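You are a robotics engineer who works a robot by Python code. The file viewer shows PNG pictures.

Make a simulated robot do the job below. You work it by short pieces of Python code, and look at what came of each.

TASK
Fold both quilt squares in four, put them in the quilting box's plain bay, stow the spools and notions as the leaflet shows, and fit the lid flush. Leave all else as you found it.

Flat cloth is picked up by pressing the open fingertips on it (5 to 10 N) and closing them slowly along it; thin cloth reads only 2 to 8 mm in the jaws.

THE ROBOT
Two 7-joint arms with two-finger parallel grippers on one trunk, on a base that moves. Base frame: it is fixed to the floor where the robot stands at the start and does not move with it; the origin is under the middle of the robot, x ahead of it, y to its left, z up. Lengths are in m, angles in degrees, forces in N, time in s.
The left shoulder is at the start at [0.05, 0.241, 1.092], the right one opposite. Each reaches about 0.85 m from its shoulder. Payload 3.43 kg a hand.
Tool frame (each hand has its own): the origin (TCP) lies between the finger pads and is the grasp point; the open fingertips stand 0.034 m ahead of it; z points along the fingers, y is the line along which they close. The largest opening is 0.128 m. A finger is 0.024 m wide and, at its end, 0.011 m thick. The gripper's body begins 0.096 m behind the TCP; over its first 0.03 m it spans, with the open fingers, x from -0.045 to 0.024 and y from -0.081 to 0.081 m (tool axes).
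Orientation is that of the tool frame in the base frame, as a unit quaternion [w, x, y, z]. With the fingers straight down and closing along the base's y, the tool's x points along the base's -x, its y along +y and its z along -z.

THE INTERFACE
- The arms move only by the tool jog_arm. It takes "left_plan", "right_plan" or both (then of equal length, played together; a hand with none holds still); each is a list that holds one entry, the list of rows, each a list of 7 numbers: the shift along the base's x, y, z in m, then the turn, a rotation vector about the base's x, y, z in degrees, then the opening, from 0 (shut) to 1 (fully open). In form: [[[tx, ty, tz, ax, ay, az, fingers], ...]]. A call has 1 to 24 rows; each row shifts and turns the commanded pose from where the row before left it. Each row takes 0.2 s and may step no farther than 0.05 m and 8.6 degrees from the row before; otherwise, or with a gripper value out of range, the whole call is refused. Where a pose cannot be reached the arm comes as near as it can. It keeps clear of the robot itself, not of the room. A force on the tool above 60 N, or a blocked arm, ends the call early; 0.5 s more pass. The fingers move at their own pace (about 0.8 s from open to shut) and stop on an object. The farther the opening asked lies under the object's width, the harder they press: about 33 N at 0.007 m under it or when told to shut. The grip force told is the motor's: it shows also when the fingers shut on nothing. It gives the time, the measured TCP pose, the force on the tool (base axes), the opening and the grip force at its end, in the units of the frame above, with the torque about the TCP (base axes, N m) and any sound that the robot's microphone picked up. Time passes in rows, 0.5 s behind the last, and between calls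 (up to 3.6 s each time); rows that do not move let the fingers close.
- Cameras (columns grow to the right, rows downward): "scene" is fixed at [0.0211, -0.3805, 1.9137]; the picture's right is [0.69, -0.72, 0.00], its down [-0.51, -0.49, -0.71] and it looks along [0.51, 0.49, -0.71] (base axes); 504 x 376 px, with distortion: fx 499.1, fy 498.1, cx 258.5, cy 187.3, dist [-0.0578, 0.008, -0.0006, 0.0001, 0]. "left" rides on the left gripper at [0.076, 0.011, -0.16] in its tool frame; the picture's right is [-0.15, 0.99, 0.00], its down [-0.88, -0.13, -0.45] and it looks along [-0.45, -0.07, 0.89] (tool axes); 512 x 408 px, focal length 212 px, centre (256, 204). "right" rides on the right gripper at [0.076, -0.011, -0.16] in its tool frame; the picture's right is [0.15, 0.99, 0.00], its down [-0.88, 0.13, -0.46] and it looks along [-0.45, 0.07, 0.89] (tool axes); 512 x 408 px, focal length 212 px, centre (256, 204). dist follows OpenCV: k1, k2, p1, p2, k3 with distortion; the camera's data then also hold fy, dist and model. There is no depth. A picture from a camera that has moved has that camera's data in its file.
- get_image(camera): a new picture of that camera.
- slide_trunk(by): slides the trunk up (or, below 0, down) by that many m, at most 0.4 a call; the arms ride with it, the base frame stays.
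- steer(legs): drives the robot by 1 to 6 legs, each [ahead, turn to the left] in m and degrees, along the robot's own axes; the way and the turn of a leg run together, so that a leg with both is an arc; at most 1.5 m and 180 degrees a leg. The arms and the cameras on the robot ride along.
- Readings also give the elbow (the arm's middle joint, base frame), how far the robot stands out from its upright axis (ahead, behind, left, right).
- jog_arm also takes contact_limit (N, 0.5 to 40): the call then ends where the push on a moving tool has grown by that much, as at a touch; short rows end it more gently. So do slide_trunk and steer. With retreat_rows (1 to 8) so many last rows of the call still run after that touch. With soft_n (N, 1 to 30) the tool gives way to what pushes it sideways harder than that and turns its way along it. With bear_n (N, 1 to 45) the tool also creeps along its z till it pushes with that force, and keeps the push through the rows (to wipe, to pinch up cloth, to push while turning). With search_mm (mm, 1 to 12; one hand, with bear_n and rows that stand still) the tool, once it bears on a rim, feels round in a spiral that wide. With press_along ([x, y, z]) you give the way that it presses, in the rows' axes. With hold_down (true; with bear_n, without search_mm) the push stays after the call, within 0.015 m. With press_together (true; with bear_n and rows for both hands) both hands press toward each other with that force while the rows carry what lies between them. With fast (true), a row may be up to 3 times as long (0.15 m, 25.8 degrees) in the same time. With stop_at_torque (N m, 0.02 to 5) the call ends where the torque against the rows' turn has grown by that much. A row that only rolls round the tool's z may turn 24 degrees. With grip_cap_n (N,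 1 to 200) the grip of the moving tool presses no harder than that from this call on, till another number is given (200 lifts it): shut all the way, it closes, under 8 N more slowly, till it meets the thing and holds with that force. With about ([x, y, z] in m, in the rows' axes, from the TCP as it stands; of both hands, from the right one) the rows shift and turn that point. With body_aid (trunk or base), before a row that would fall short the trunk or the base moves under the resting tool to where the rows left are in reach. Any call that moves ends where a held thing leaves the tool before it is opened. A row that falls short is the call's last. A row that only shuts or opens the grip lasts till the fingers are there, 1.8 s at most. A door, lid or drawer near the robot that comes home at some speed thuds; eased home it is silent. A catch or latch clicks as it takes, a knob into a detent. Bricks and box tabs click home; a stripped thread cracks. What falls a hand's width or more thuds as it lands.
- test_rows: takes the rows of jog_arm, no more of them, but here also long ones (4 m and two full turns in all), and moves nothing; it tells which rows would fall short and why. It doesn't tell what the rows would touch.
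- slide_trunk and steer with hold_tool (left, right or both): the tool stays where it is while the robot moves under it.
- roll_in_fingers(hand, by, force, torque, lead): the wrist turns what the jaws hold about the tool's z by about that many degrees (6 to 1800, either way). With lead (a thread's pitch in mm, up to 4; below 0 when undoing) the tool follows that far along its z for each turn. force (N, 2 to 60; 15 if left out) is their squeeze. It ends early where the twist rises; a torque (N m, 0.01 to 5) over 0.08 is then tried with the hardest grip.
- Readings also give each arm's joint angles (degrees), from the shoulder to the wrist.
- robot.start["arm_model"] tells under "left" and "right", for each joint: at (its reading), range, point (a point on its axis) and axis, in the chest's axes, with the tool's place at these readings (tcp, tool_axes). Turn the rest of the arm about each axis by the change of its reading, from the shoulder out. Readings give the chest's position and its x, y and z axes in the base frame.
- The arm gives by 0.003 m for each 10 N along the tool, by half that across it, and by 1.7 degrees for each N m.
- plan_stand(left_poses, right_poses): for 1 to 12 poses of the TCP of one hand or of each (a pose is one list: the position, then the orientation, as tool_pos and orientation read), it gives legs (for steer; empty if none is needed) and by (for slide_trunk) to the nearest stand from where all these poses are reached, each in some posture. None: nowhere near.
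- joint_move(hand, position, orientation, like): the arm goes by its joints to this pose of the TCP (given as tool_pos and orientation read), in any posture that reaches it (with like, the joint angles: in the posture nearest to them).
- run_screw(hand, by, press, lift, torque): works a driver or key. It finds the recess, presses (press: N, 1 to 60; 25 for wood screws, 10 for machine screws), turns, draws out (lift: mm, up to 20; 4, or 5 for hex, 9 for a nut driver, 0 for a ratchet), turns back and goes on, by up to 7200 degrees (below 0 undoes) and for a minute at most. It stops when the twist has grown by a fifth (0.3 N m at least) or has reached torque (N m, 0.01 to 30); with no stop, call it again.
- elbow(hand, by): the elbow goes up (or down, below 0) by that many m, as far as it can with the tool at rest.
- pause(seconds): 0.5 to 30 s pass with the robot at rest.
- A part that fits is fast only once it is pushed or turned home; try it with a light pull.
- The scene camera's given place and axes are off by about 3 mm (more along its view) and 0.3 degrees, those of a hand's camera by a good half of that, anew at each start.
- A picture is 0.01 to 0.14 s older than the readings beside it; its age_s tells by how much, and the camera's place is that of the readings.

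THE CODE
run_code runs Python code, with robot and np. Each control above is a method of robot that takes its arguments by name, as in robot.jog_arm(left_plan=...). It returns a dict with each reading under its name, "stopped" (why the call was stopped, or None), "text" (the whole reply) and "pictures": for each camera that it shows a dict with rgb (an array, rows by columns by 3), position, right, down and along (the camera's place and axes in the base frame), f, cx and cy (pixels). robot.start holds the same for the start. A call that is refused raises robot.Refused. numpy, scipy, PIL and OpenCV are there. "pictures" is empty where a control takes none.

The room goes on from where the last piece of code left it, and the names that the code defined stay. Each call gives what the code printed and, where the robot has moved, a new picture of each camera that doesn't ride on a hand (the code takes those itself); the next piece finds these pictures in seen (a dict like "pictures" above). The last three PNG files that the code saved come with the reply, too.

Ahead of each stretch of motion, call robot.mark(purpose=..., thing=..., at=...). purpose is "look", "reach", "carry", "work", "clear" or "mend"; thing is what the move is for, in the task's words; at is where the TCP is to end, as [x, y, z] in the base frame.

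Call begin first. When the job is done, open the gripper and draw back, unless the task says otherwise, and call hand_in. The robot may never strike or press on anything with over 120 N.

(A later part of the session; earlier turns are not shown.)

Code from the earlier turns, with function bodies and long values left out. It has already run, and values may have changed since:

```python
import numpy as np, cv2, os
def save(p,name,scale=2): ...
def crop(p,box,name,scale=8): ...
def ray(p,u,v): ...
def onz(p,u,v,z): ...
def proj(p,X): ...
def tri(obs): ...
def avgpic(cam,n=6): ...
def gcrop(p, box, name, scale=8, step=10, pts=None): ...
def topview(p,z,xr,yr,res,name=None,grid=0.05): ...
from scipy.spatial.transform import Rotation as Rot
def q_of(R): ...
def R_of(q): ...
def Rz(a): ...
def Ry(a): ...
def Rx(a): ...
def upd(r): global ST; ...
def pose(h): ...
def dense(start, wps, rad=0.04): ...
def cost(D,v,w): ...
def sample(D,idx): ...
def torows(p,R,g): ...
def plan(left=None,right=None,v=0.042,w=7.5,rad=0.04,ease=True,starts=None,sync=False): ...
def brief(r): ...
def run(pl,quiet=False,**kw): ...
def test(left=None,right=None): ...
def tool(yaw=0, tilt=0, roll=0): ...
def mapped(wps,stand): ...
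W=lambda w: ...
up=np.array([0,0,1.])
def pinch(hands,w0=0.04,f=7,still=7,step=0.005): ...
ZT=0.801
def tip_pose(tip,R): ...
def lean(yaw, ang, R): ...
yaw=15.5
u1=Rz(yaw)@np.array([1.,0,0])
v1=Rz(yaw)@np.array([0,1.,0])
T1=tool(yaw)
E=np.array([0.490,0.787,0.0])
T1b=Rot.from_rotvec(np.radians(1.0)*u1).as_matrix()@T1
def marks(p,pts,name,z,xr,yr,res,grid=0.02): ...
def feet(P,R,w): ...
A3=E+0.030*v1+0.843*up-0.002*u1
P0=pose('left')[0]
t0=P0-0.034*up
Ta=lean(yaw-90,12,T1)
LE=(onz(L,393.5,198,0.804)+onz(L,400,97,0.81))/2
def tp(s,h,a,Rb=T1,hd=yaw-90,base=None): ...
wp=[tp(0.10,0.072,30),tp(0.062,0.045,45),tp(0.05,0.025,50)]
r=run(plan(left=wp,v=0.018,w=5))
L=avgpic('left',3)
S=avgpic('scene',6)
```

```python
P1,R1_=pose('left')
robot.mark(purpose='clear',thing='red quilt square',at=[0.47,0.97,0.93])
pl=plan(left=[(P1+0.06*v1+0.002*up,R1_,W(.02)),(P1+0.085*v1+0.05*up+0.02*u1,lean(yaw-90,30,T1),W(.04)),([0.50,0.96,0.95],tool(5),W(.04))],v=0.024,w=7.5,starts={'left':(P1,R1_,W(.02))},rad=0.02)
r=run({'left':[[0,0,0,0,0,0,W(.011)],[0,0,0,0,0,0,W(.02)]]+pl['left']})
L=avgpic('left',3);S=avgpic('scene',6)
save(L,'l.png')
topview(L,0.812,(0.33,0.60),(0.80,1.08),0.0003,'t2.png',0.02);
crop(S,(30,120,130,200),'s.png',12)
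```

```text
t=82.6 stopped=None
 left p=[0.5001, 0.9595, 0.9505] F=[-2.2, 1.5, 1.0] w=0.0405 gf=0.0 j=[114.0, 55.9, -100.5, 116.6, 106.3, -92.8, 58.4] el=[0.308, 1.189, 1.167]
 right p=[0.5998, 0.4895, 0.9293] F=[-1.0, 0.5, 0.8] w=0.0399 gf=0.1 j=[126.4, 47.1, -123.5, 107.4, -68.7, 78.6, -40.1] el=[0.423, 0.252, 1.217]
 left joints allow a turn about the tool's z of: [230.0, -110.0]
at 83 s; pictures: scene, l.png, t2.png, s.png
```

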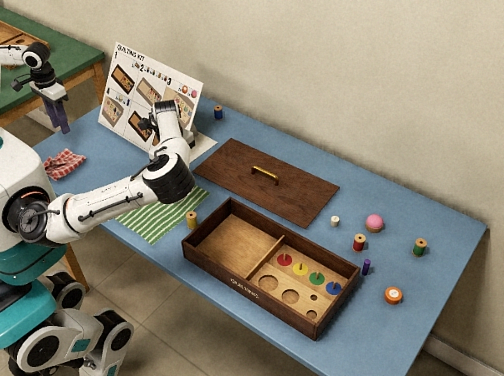

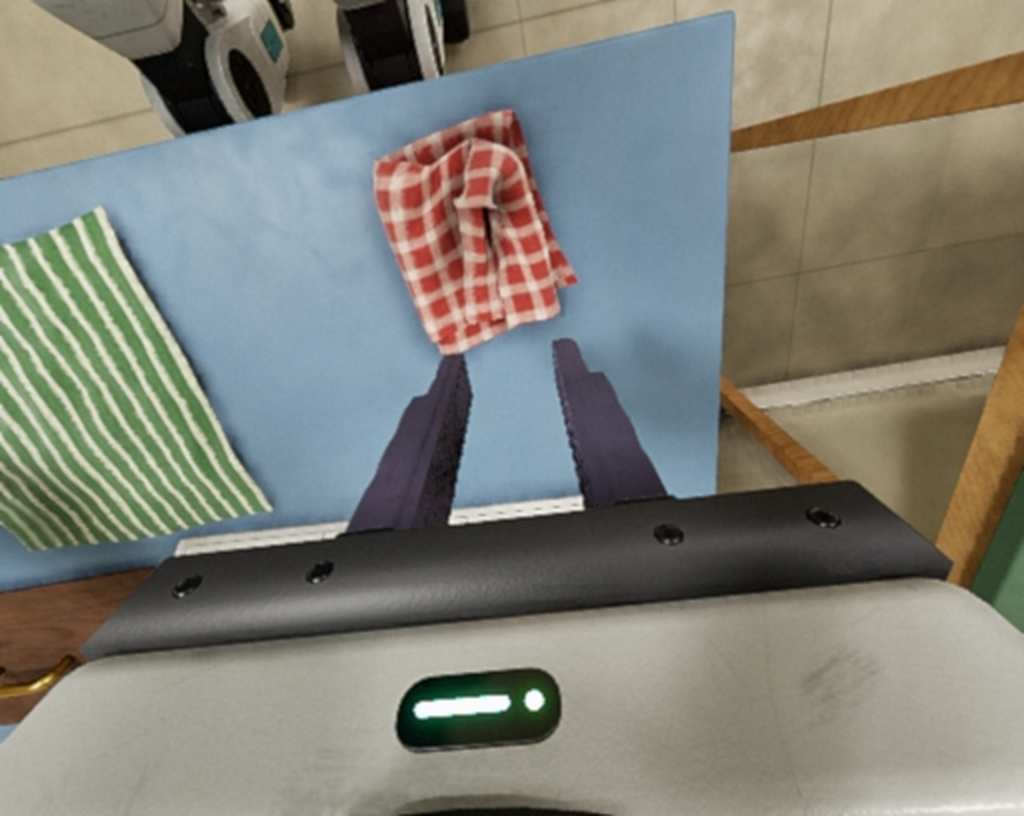

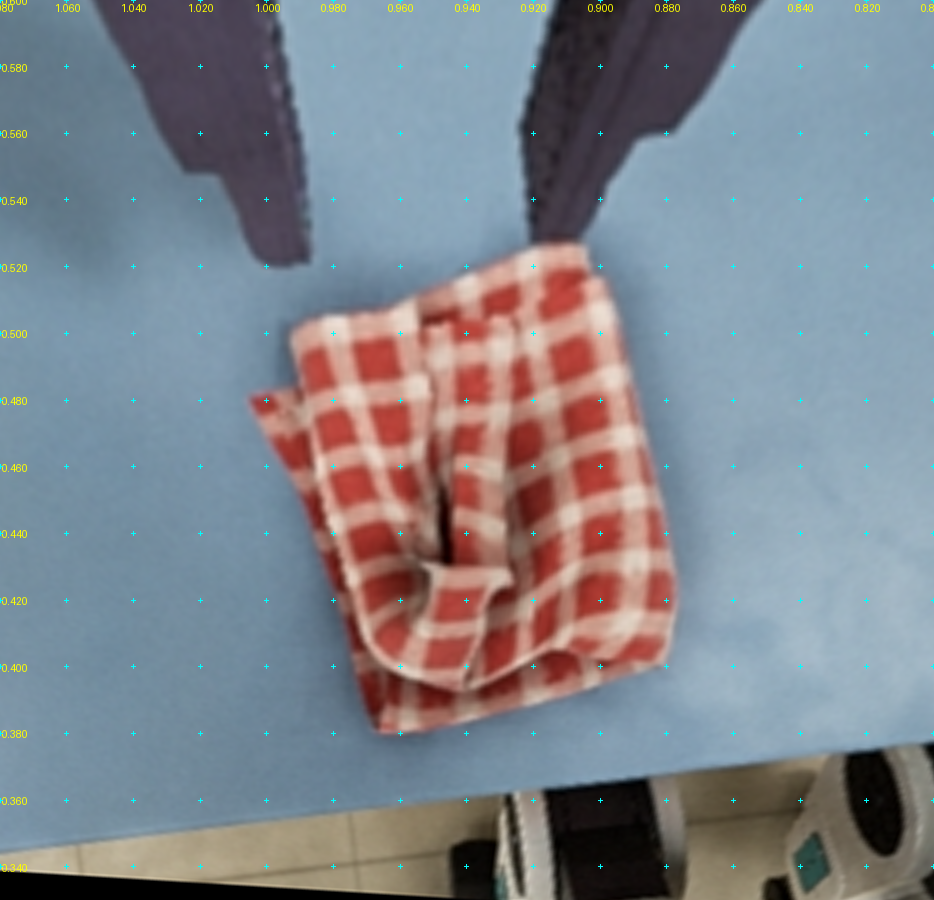

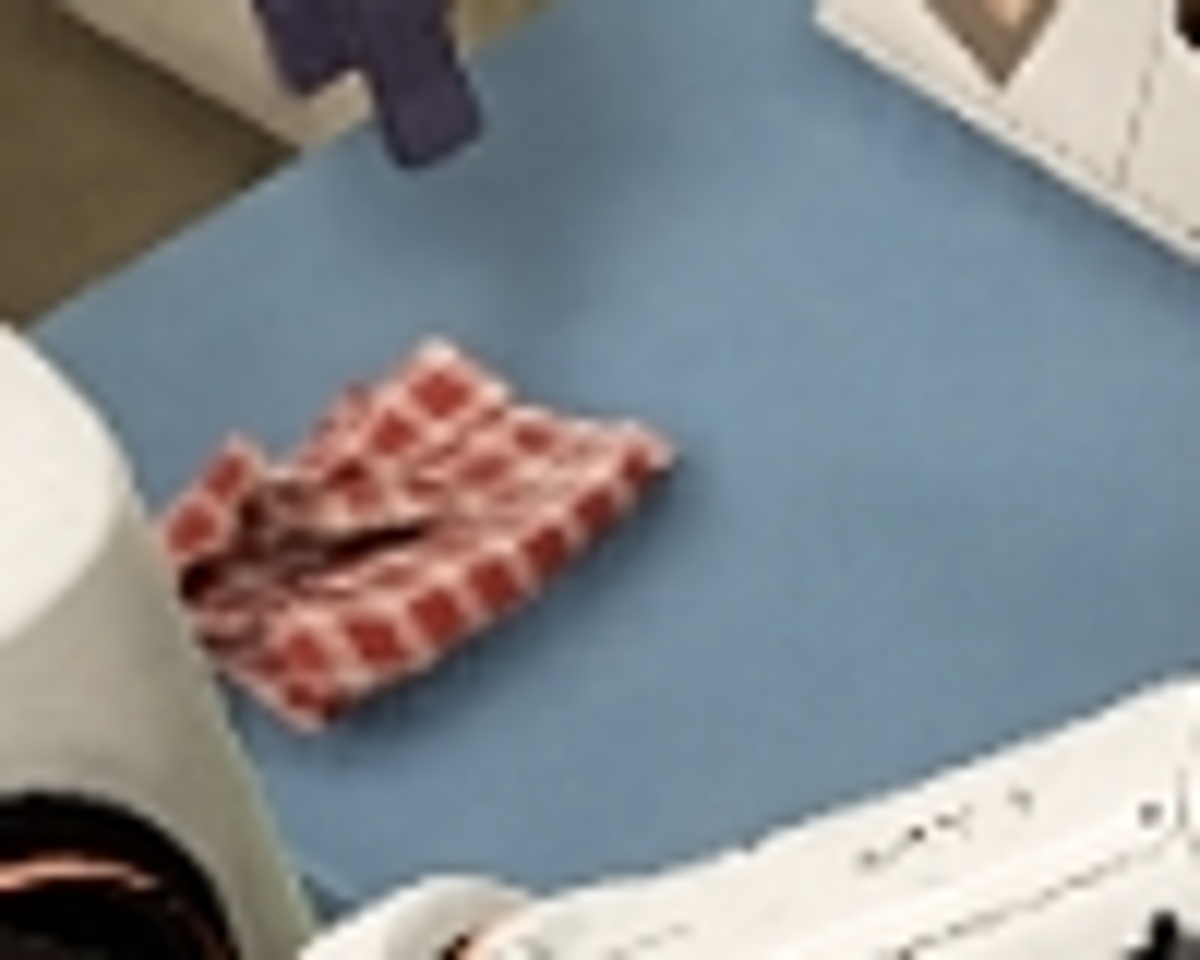

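```python
yg=8.2
ug=Rz(yg)@np.array([1.,0,0]); vg=Rz(yg)@np.array([0,1.,0]); Tg=tool(yg-90)
gl,gr=np.array([0.563,0.685,0.843]),np.array([0.592,0.484,0.843])
f=lambda P:[(P,Tg,W(.04)),(P+0.105*up,Tg,0),(P+0.127*up+0.055*ug+0.06*vg,Tg,0),(P+0.004*up-0.10*ug+0.06*vg,Tg,0)]
test(f(gl),f(gr))
robot.mark(purpose='reach',thing='green quilt square',at=list(gr))
r=run(plan(left=[([0.55,0.72,0.90],tool(-70),W(.04)),(gl+0.02*up,Tg,W(.04)),(gl,Tg,W(.04))],right=[(gr+0.02*up,Tg,W(.04)),(gr,Tg,W(.04))]))
L=avgpic('left',3);R=avgpic('right',3)
marks(L,feet(*pose('left'),0.04),'l.png',0.803,(0.38,0.74),(0.55,0.80),0.0004)
marks(R,feet(*pose('right'),0.04),'r.png',0.803,(0.38,0.74),(0.38,0.65),0.0004)
```

```text
every row is in reach
t=85.9 stopped=None
 left p=[0.563, 0.6848, 0.8426] F=[-1.0, -0.4, 2.9] w=0.0405 gf=0.1 j=[95.0, 5.1, -98.7, 87.1, 95.8, -82.0, -7.3] el=[0.468, 0.967, 1.118]
 right p=[0.5918, 0.484, 0.843] F=[-0.8, -0.2, 1.1] w=0.0399 gf=0.0 j=[114.7, 49.4, -124.1, 110.6, -79.7, 71.0, -37.4] el=[0.437, 0.244, 1.174]
 left joints allow a turn about the tool's z of: [160.0, -180.0] | right joints allow a turn about the tool's z of: [210.0, -130.0]
at 86 s; pictures: scene, l.png, r.png
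```

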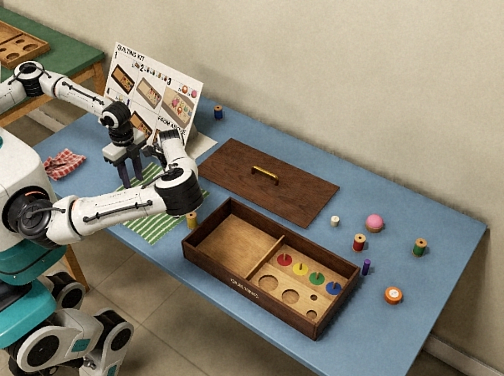

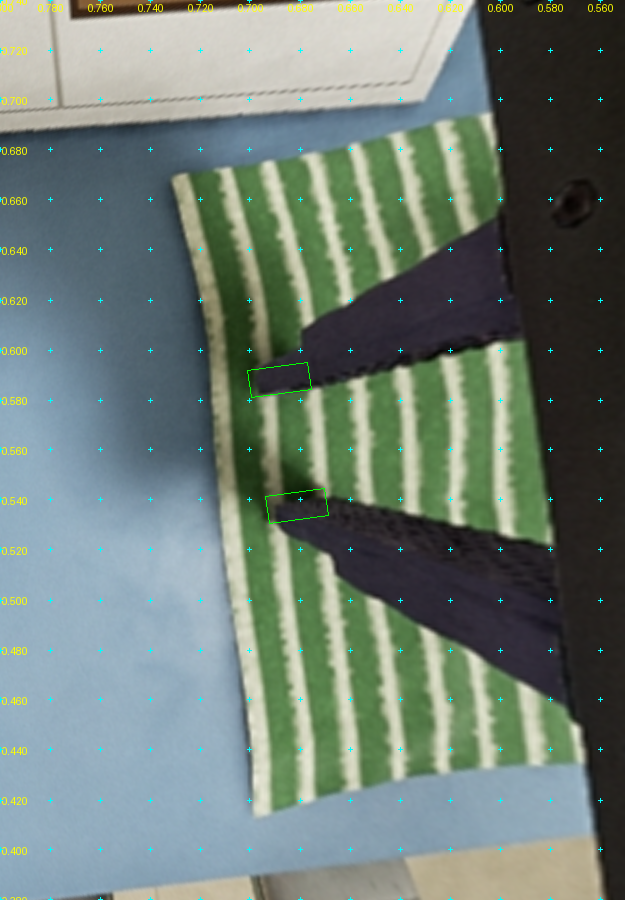

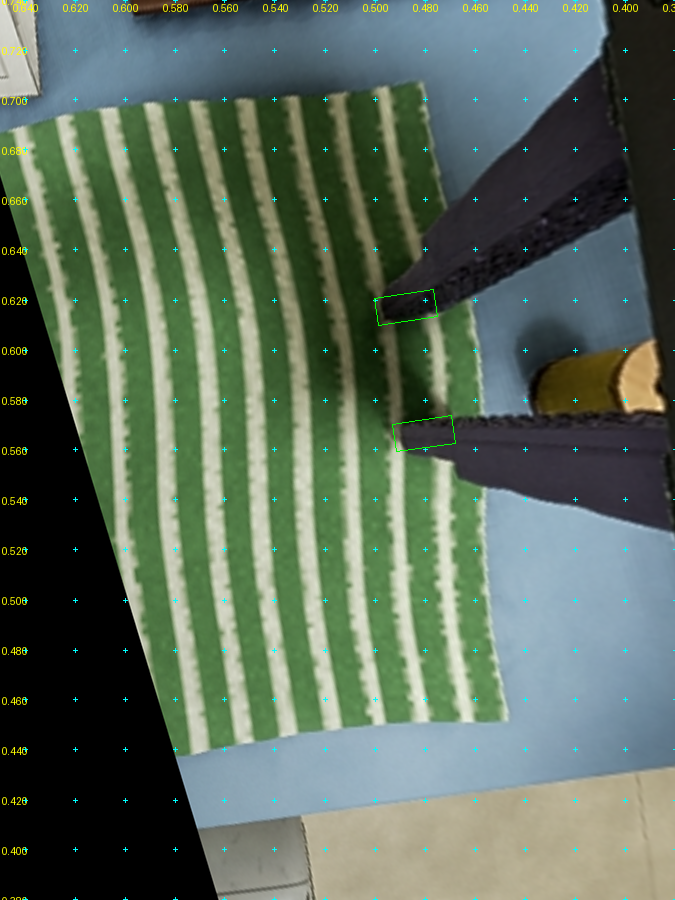

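```python
robot.mark(purpose='work',thing='green quilt square',at=[0.64,0.55,0.967])
r=pinch(['left','right'],f=9.5,still=9)
if r['left_gripper_width']>0.0008 and r['right_gripper_width']>0.0008:
    PL,PR=pose('left')[0],pose('right')[0]
    f=lambda P:[(P+0.11*up,Tg,0),(P+0.138*up+0.06*ug+0.065*vg,Tg,0)]
    r=run(plan(left=f(PL),right=f(PR),v=0.022,sync=True))
L=avgpic('left',3);R=avgpic('right',3);S=avgpic('scene',3)
save(L,'l.png');save(R,'r.png');crop(S,(60,70,240,250),'s.png',6)
```

```text
t=91.1 stopped=None
 left p=[0.5632, 0.6846, 0.8342] F=[-0.4, -0.5, 9.8] w=0.0021 gf=33.7 j=[94.1, 4.8, -99.3, 87.0, 94.5, -81.4, -6.6] el=[0.468, 0.966, 1.113]
 right p=[0.5921, 0.4851, 0.8353] F=[-0.6, -0.3, 9.9] w=0.0021 gf=33.0 j=[113.5, 49.1, -124.2, 110.5, -81.0, 70.0, -36.7] el=[0.44, 0.246, 1.17]
 left joints allow a turn about the tool's z of: [160.0, -180.0] | right joints allow a turn about the tool's z of: [210.0, -130.0]
t=93.6 stopped=None
 left p=[0.6131, 0.7584, 0.9681] F=[-0.5, -0.8, -0.6] w=0.0021 gf=32.8 j=[104.4, 13.1, -90.1, 79.3, 103.5, -95.8, -21.4] el=[0.45, 1.008, 1.17]
 right p=[0.6421, 0.558, 0.969] F=[-0.3, -0.9, 0.5] w=0.0021 gf=33.3 j=[120.6, 33.5, -113.5, 90.6, -64.6, 85.1, -41.1] el=[0.465, 0.317, 1.224]
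 left joints allow a turn about the tool's z of: [150.0, -200.0] | right joints allow a turn about the tool's z of: [230.0, -130.0]
at 94 s; pictures: scene, l.png, r.png, s.png
```

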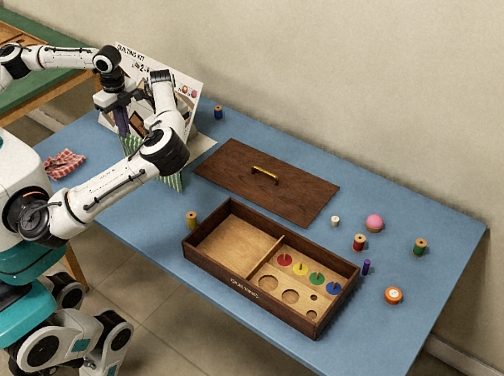

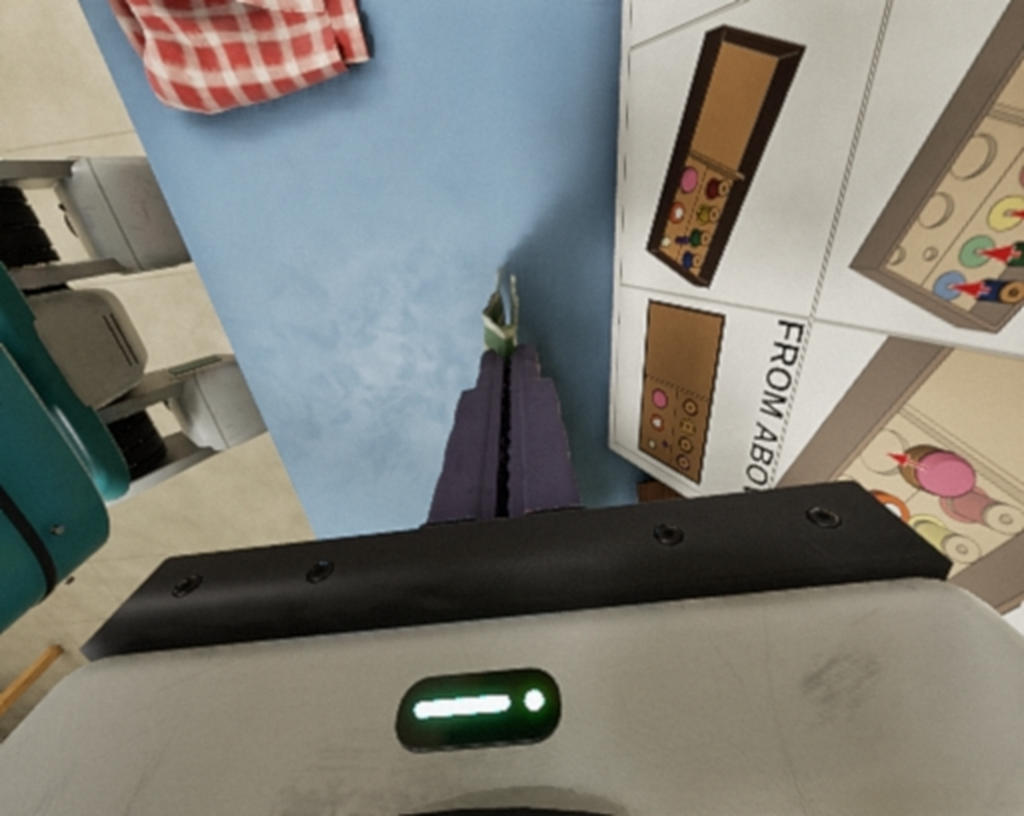

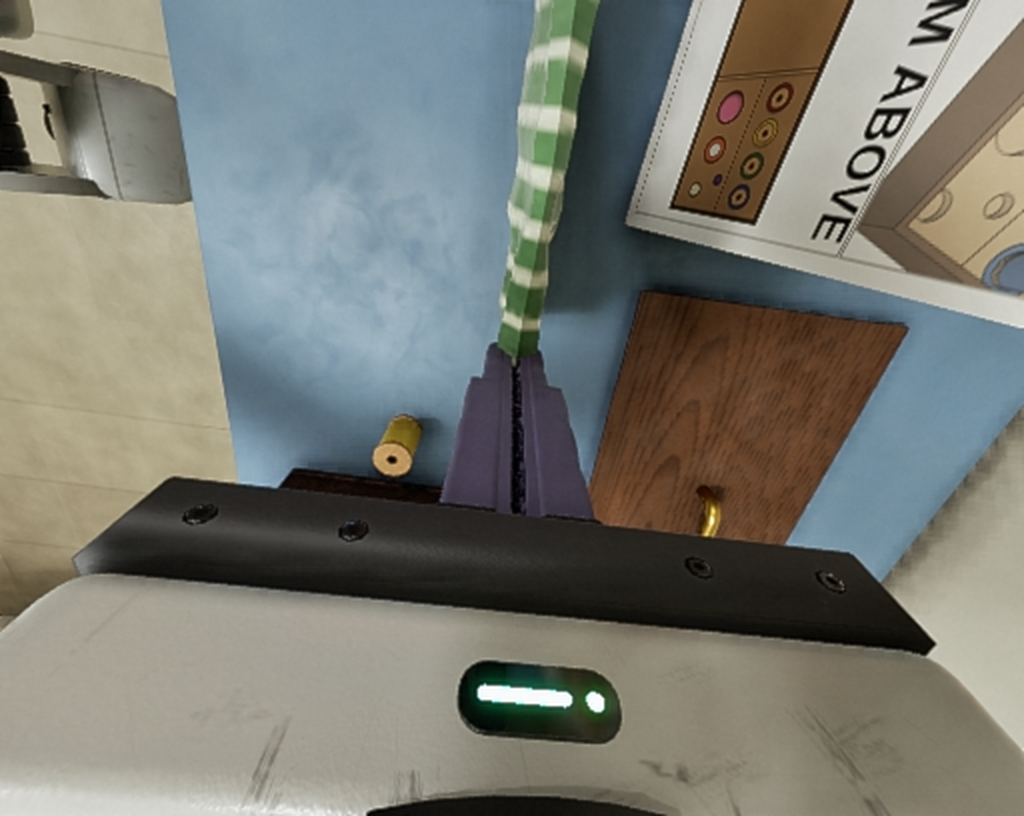

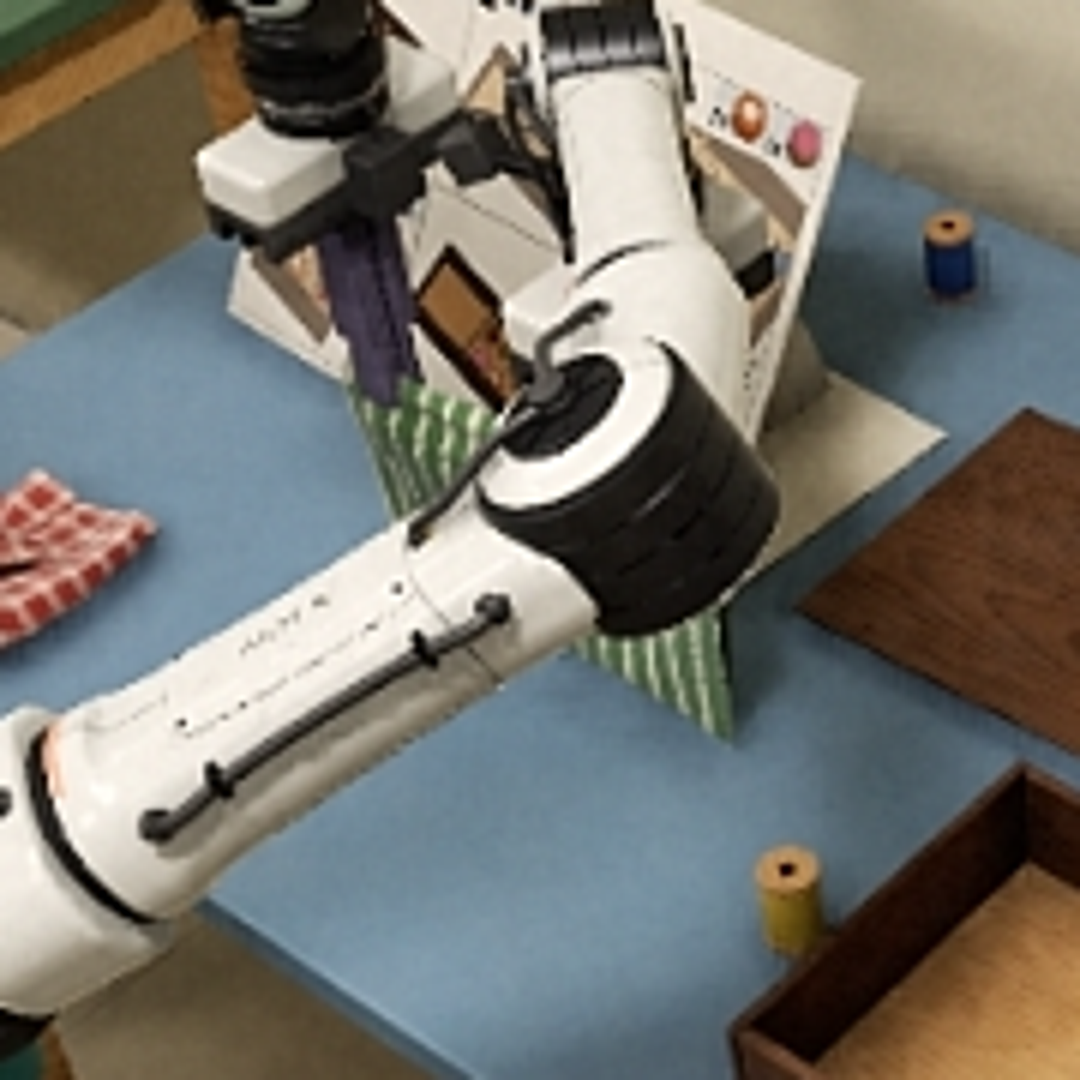

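```python
PL,PR=pose('left')[0],pose('right')[0]
def f(P):
    e=P-0.155*ug; e[2]=0.845
    return [(P-0.035*ug-0.018*up,Tg,0),(P-0.118*ug-0.097*up,Tg,0),(e,Tg,0)]
robot.mark(purpose='work',thing='green quilt square',at=list(f(PR)[-1][0]))
r=run(plan(left=f(PL),right=f(PR),v=0.02,sync=True))
L=avgpic('left',3);R=avgpic('right',3)
topview(L,0.804,(0.38,0.66),(0.62,0.86),0.0003,'l.png',0.02)
topview(R,0.804,(0.38,0.66),(0.46,0.70),0.0003,'r.png',0.02);
```

```text
t=96.7 stopped=None
 left p=[0.4593, 0.7354, 0.8438] F=[-0.6, 0.6, 0.9] w=0.0021 gf=32.8 j=[96.5, 17.4, -98.8, 116.7, 92.6, -81.2, 10.3] el=[0.4511, 1.032, 1.125]
 right p=[0.4887, 0.5354, 0.8451] F=[-0.1, 0.3, 1.1] w=0.0021 gf=33.2 j=[118.4, 45.5, -124.3, 130.9, -82.8, 67.7, -13.8] el=[0.443, 0.261, 1.193]
 left joints allow a turn about the tool's z of: [180.0, -160.0] | right joints allow a turn about the tool's z of: [190.0, -160.0]
at 97 s; pictures: scene, l.png, r.png
```

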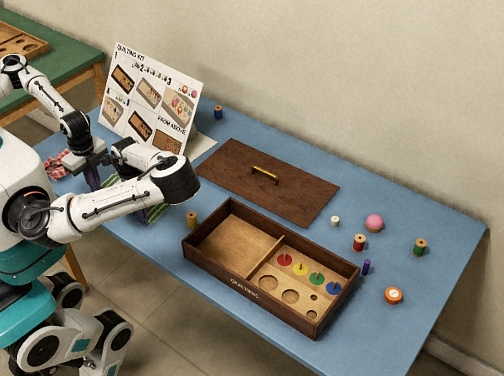

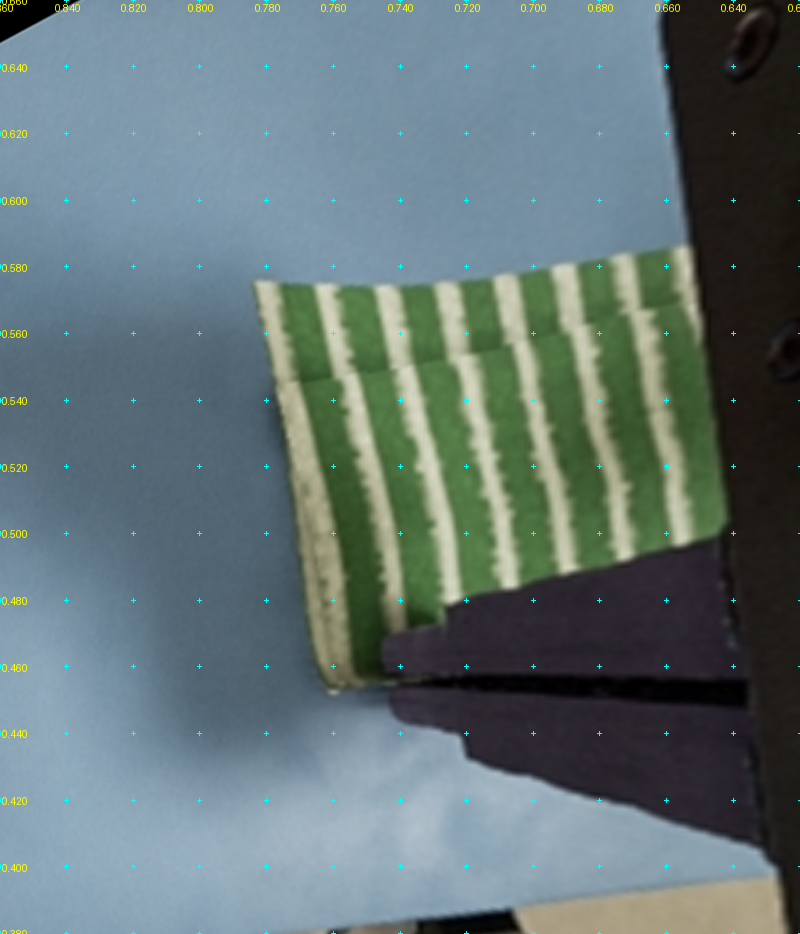

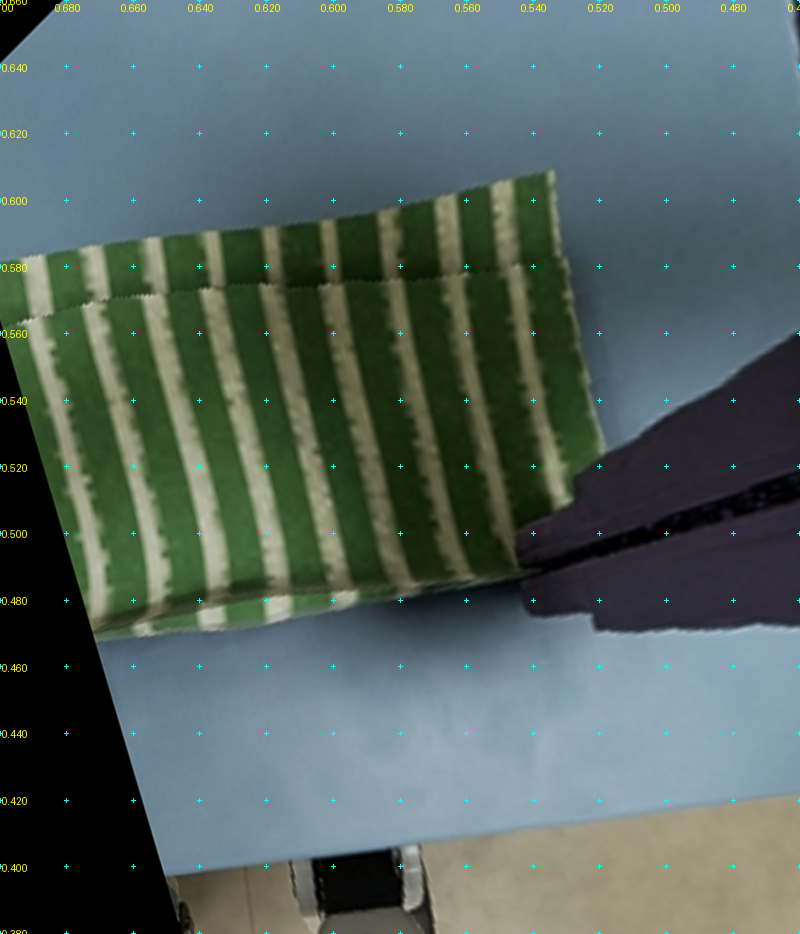

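```python
PL,PR=pose('left')[0],pose('right')[0]
T9=tool(9)
robot.mark(purpose='clear',thing='green quilt square',at=[0.515,0.745,0.90])
rows0=[[0,0,0,0,0,0,W(0.02)],[0,0,0,0,0,0,W(0.035)]]
st={'left':(PL,Tg,W(.035)),'right':(PR,Tg,W(.035))}
wl=[(PL+0.05*up,Tg,W(.04)),([0.47,0.92,0.96],Tg,W(.06)),([0.47,1.12,1.0],Tg,W(.07))]
wr=[(PR+0.05*up,Tg,W(.04)),([0.515,0.63,0.91],tool(-45),W(.044)),([0.515,0.745,0.90],T9,W(.044))]
test(wl,wr)
pl=plan(left=wl,right=wr,sync=True,starts=st)
r=run({h:rows0+pl[h] for h in pl})
R=avgpic('right',3);S=avgpic('scene',3)
save(R,'r2.png')
topview(R,0.805,(0.38,0.66),(0.48,0.84),0.0003,'r.png',0.02);
```

```text
every row is in reach
t=101.1 stopped=None
 left p=[0.4704, 1.1207, 1.0005] F=[-1.2, -1.3, 0.8] w=0.0699 gf=0.0 j=[109.5, 76.6, -85.6, 107.4, 102.1, -110.8, -55.2] el=[0.213, 1.23, 1.126]
 right p=[0.5147, 0.745, 0.8998] F=[0.1, -1.2, 0.3] w=0.0441 gf=0.0 j=[109.1, 8.6, -102.5, 98.8, -72.5, 78.6, -96.3] el=[0.509, 0.451, 1.191]
 left joints allow a turn about the tool's z of: [110.0, -220.0] | right joints allow a turn about the tool's z of: [300.0, -70.0]
at 101 s; pictures: scene, r2.png, r.png
```

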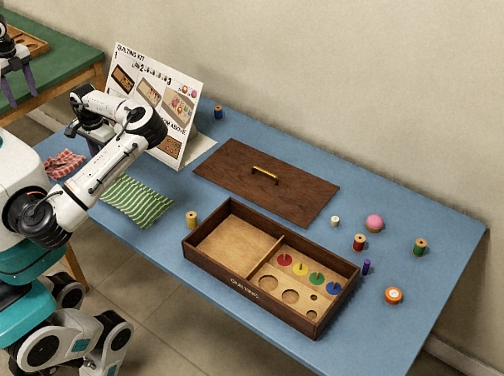

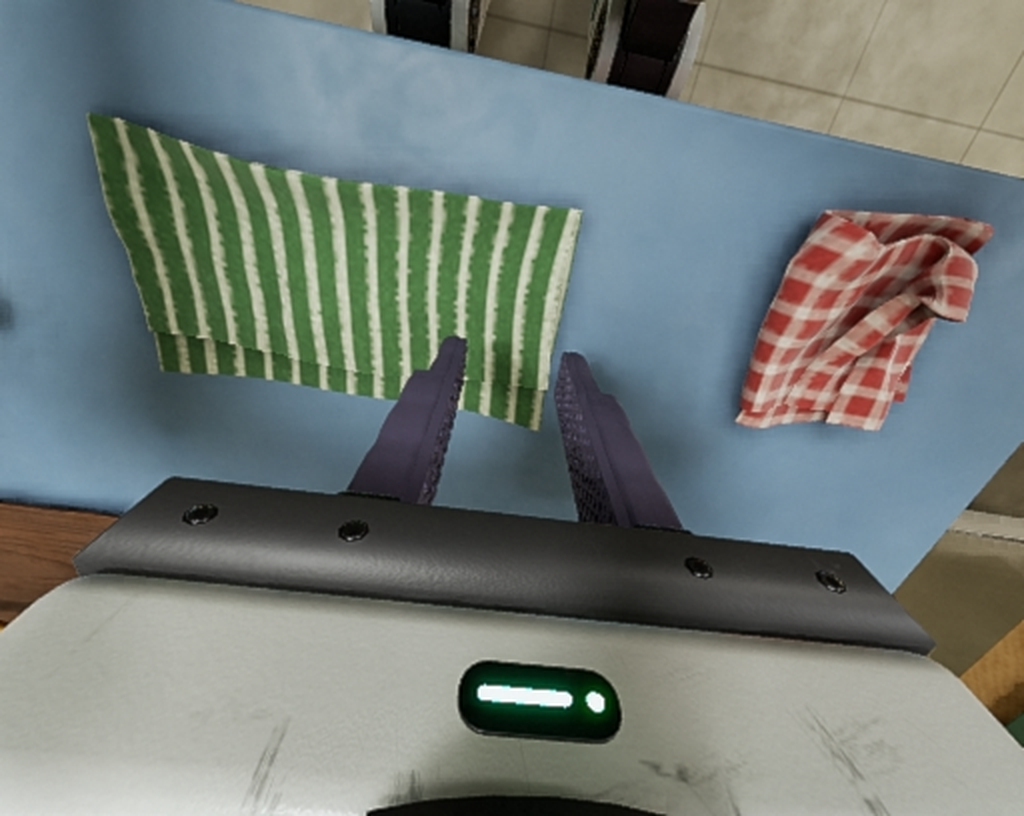

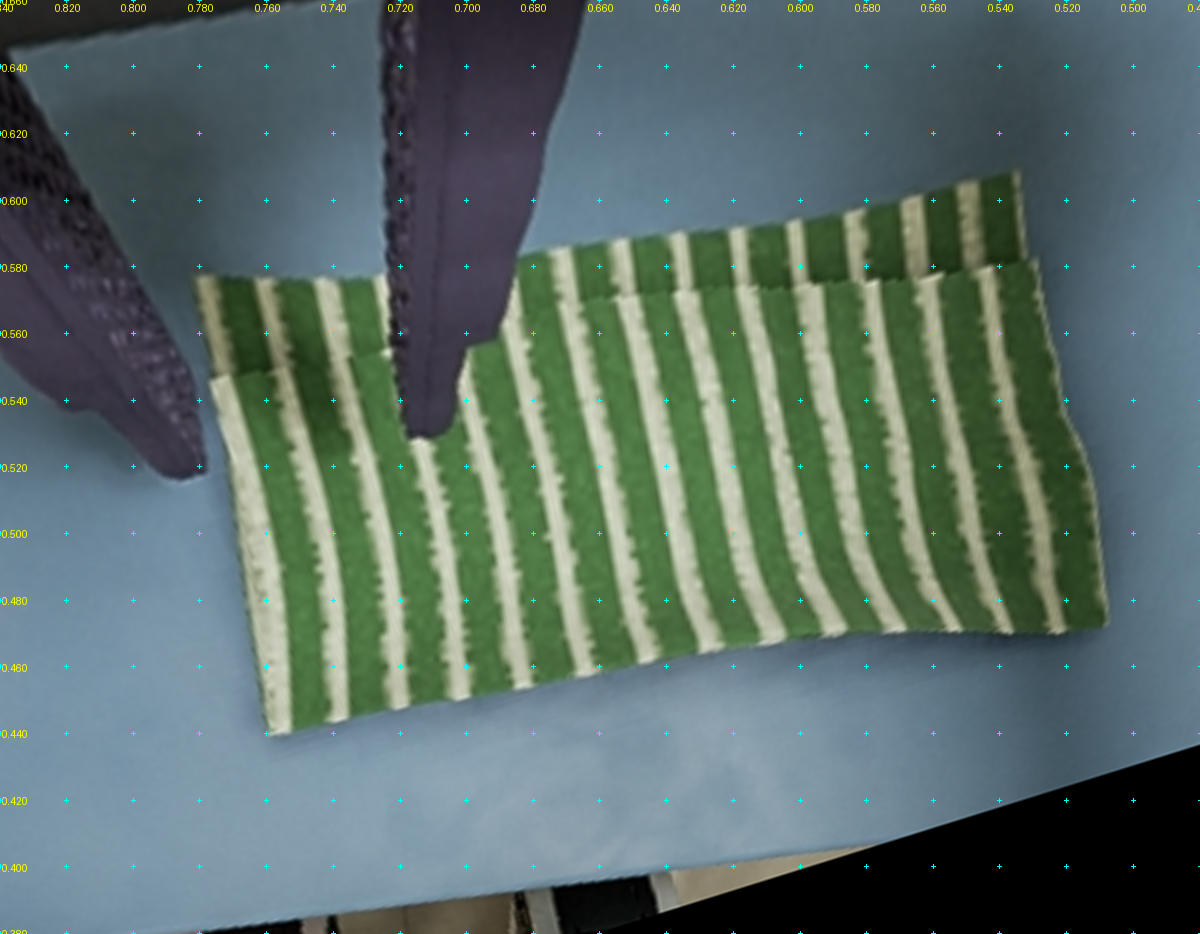

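```python
u9=Rz(9)@np.array([1.,0,0]); v9=Rz(9)@np.array([0,1.,0])
T9b=Rot.from_rotvec(np.radians(-1.2)*u9).as_matrix()@T9
G1=np.array([0.507,0.770,0.843])-0.016*v9
robot.mark(purpose='reach',thing='green quilt square',at=list(G1))
r=run(plan(right=[(G1+0.02*up,T9b,W(.044)),(G1,T9b,W(.044))],v=0.03),quiet=True)
robot.mark(purpose='work',thing='green quilt square',at=[0.535,0.55,0.85])
r=pinch(['right'],w0=0.044,f=13,still=8)
R=avgpic('right',3)
crop(R,(180,100,330,250),'r2.png',7)
if r['right_gripper_width']>0.0008:
    P0=pose('right')[0]; t0=P0-0.034*up
    Ta=lean(9+90,8,T9)
    r=run(plan(right=[(P0+0.03*up-0.004*v9,T9,0),(tip_pose(t0+0.075*up-0.04*v9,Ta),Ta,0)],v=0.02))
R=avgpic('right',3);S=avgpic('scene',6)
save(R,'r.png')
crop(S,(70,150,200,245),'s.png',9)
```

```text
t=108.3 stopped=None
 left p=[0.4694, 1.1204, 1.0008] F=[-1.3, -1.3, 1.6] w=0.0699 gf=0.1 j=[109.5, 76.7, -85.6, 107.6, 102.1, -110.8, -55.1] el=[0.212, 1.23, 1.126]
 right p=[0.5105, 0.7553, 0.8354] F=[0.2, 0.6, 12.3] w=0.0042 gf=33.0 j=[102.8, 5.1, -107.4, 97.6, -79.1, 73.5, -93.5] el=[0.517, 0.471, 1.157]
 right joints allow a turn about the tool's z of: [280.0, -80.0]
t=110.0 stopped=None
 left p=[0.4699, 1.1205, 1.0006] F=[-0.7, -0.5, 1.7] w=0.0699 gf=0.1 j=[109.6, 76.7, -85.6, 107.6, 102.1, -110.8, -55.1] el=[0.212, 1.23, 1.126]
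 right p=[0.517, 0.7093, 0.904] F=[-0.1, 0.6, 0.3] w=0.0039 gf=33.2 j=[107.1, 21.8, -100.4, 108.4, -74.5, 73.9, -99.1] el=[0.506, 0.381, 1.178]
 right joints allow a turn about the tool's z of: [310.0, -70.0]
at 110 s; pictures: scene, r2.png, r.png, s.png
```

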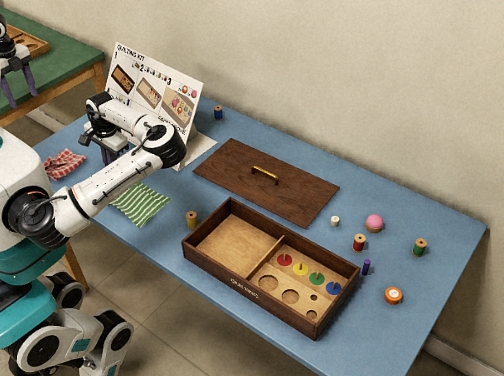

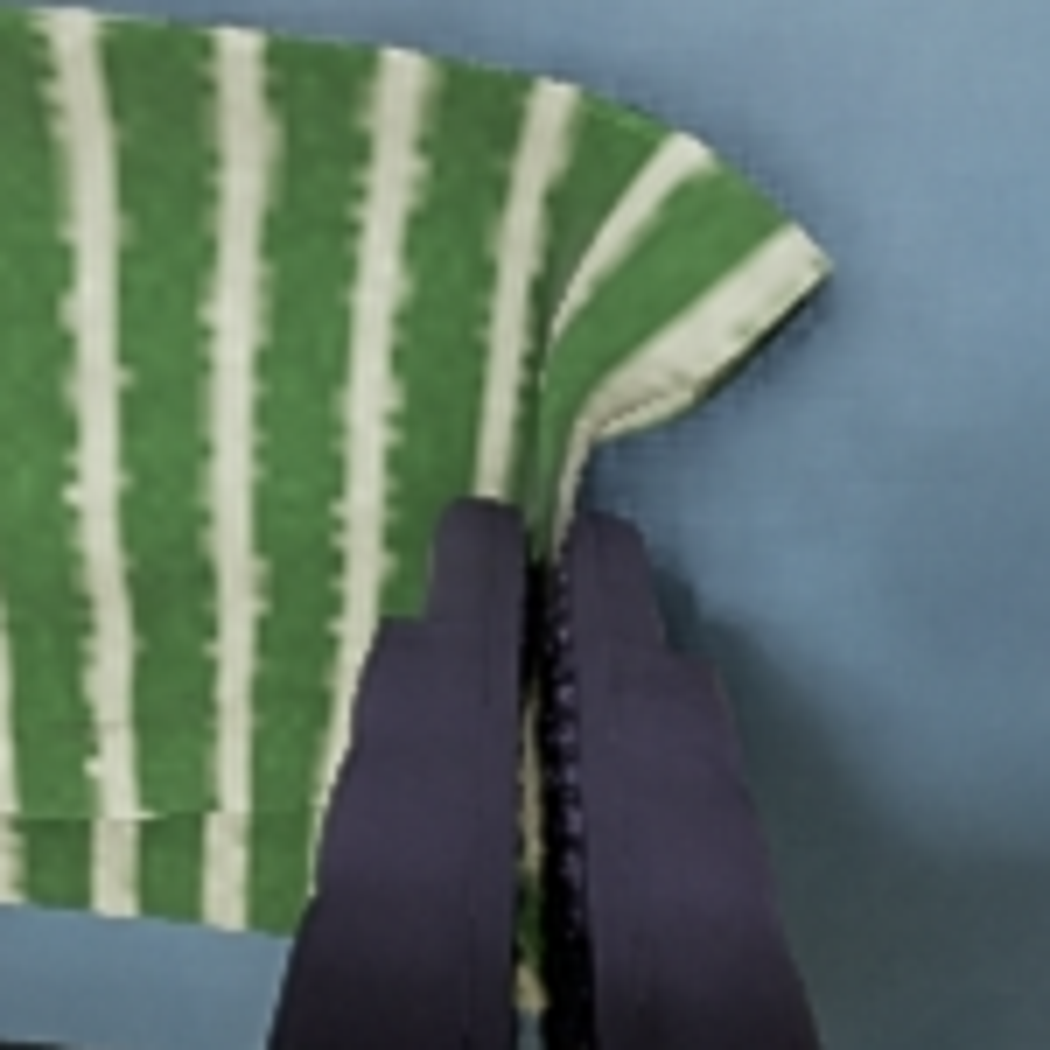

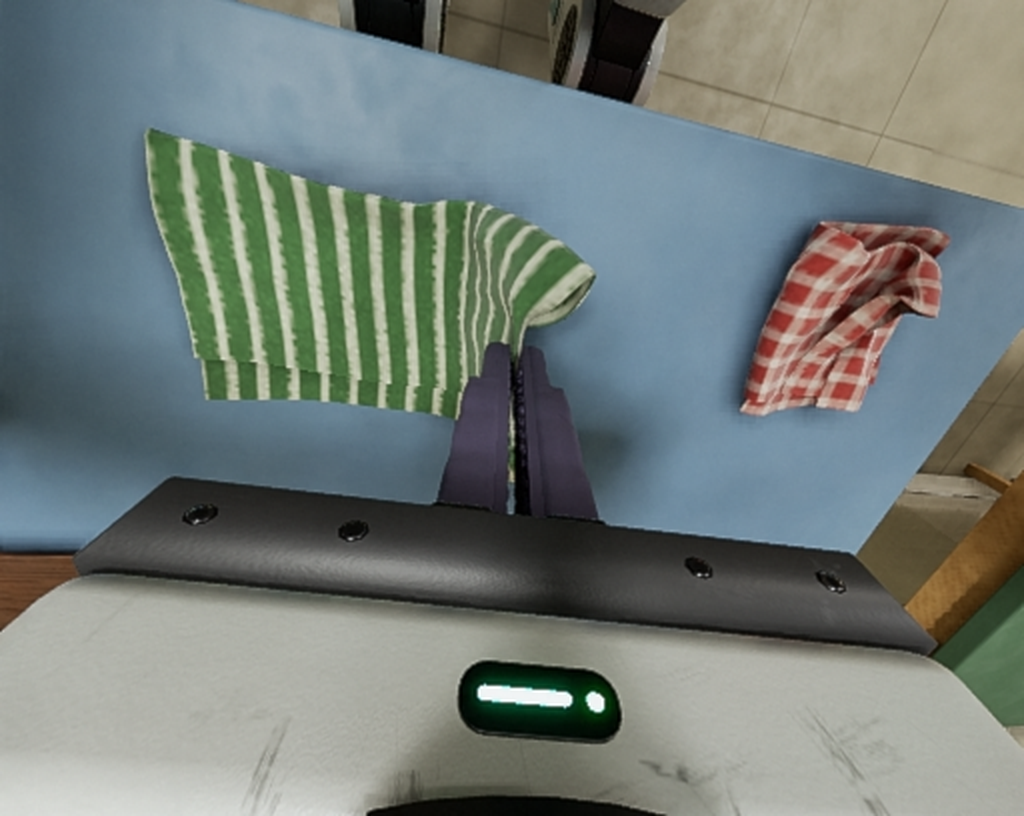

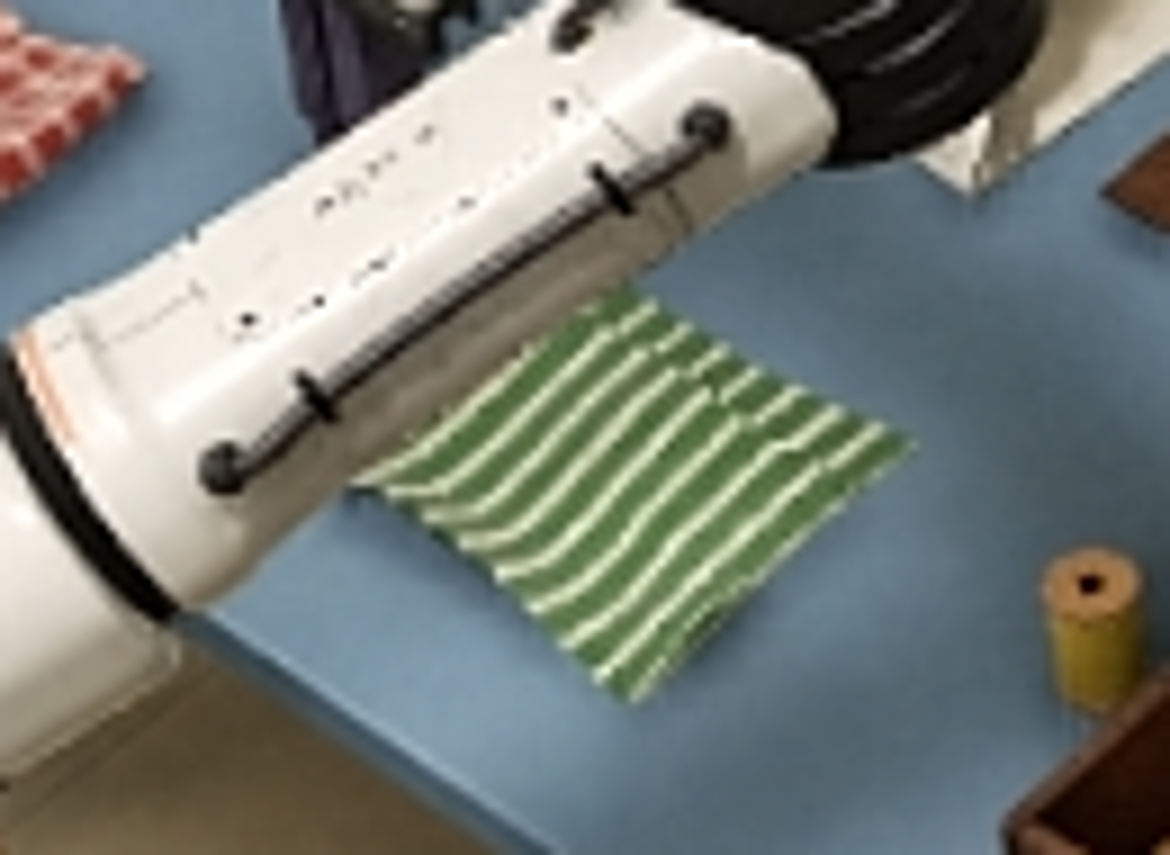

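```python
a,b=onz(R,73,64,0.806),onz(R,102.5,199.5,0.803); print(a,b)
RE=(a+b)/2; RE[2]=0
def tq(s,h,a):
    Rr=lean(9+90,a,T9); return (tip_pose(RE+s*v9+(ZT+h)*up,Rr),Rr,0)
wp=[tq(0.125,0.09,20),tq(0.06,0.06,32),tq(0.028,0.022,38)]
test(right=wp)
r=run(plan(right=wp,v=0.018,w=5))
R=avgpic('right',3);S=avgpic('scene',6)
save(R,'r.png')
crop(S,(70,150,200,245),'s.png',9)
```

```text
[0.4688 0.5276 0.806 ] [0.6088 0.551  0.803 ]
every row is in reach
t=112.9 stopped=None
 left p=[0.4699, 1.1205, 1.0005] F=[-1.0, 1.1, 1.9] w=0.0699 gf=0.1 j=[109.6, 76.6, -85.6, 107.5, 102.2, -110.9, -55.1] el=[0.213, 1.23, 1.126]
 right p=[0.5377, 0.5461, 0.8491] F=[-1.4, 2.5, 1.7] w=0.0039 gf=33.1 j=[86.9, 70.1, -97.7, 117.0, -64.5, 56.6, -147.0] el=[0.368, 0.176, 1.084]
 right joints allow a turn about the tool's z of: [330.0, -20.0]
at 113 s; pictures: scene, r.png, s.png
```

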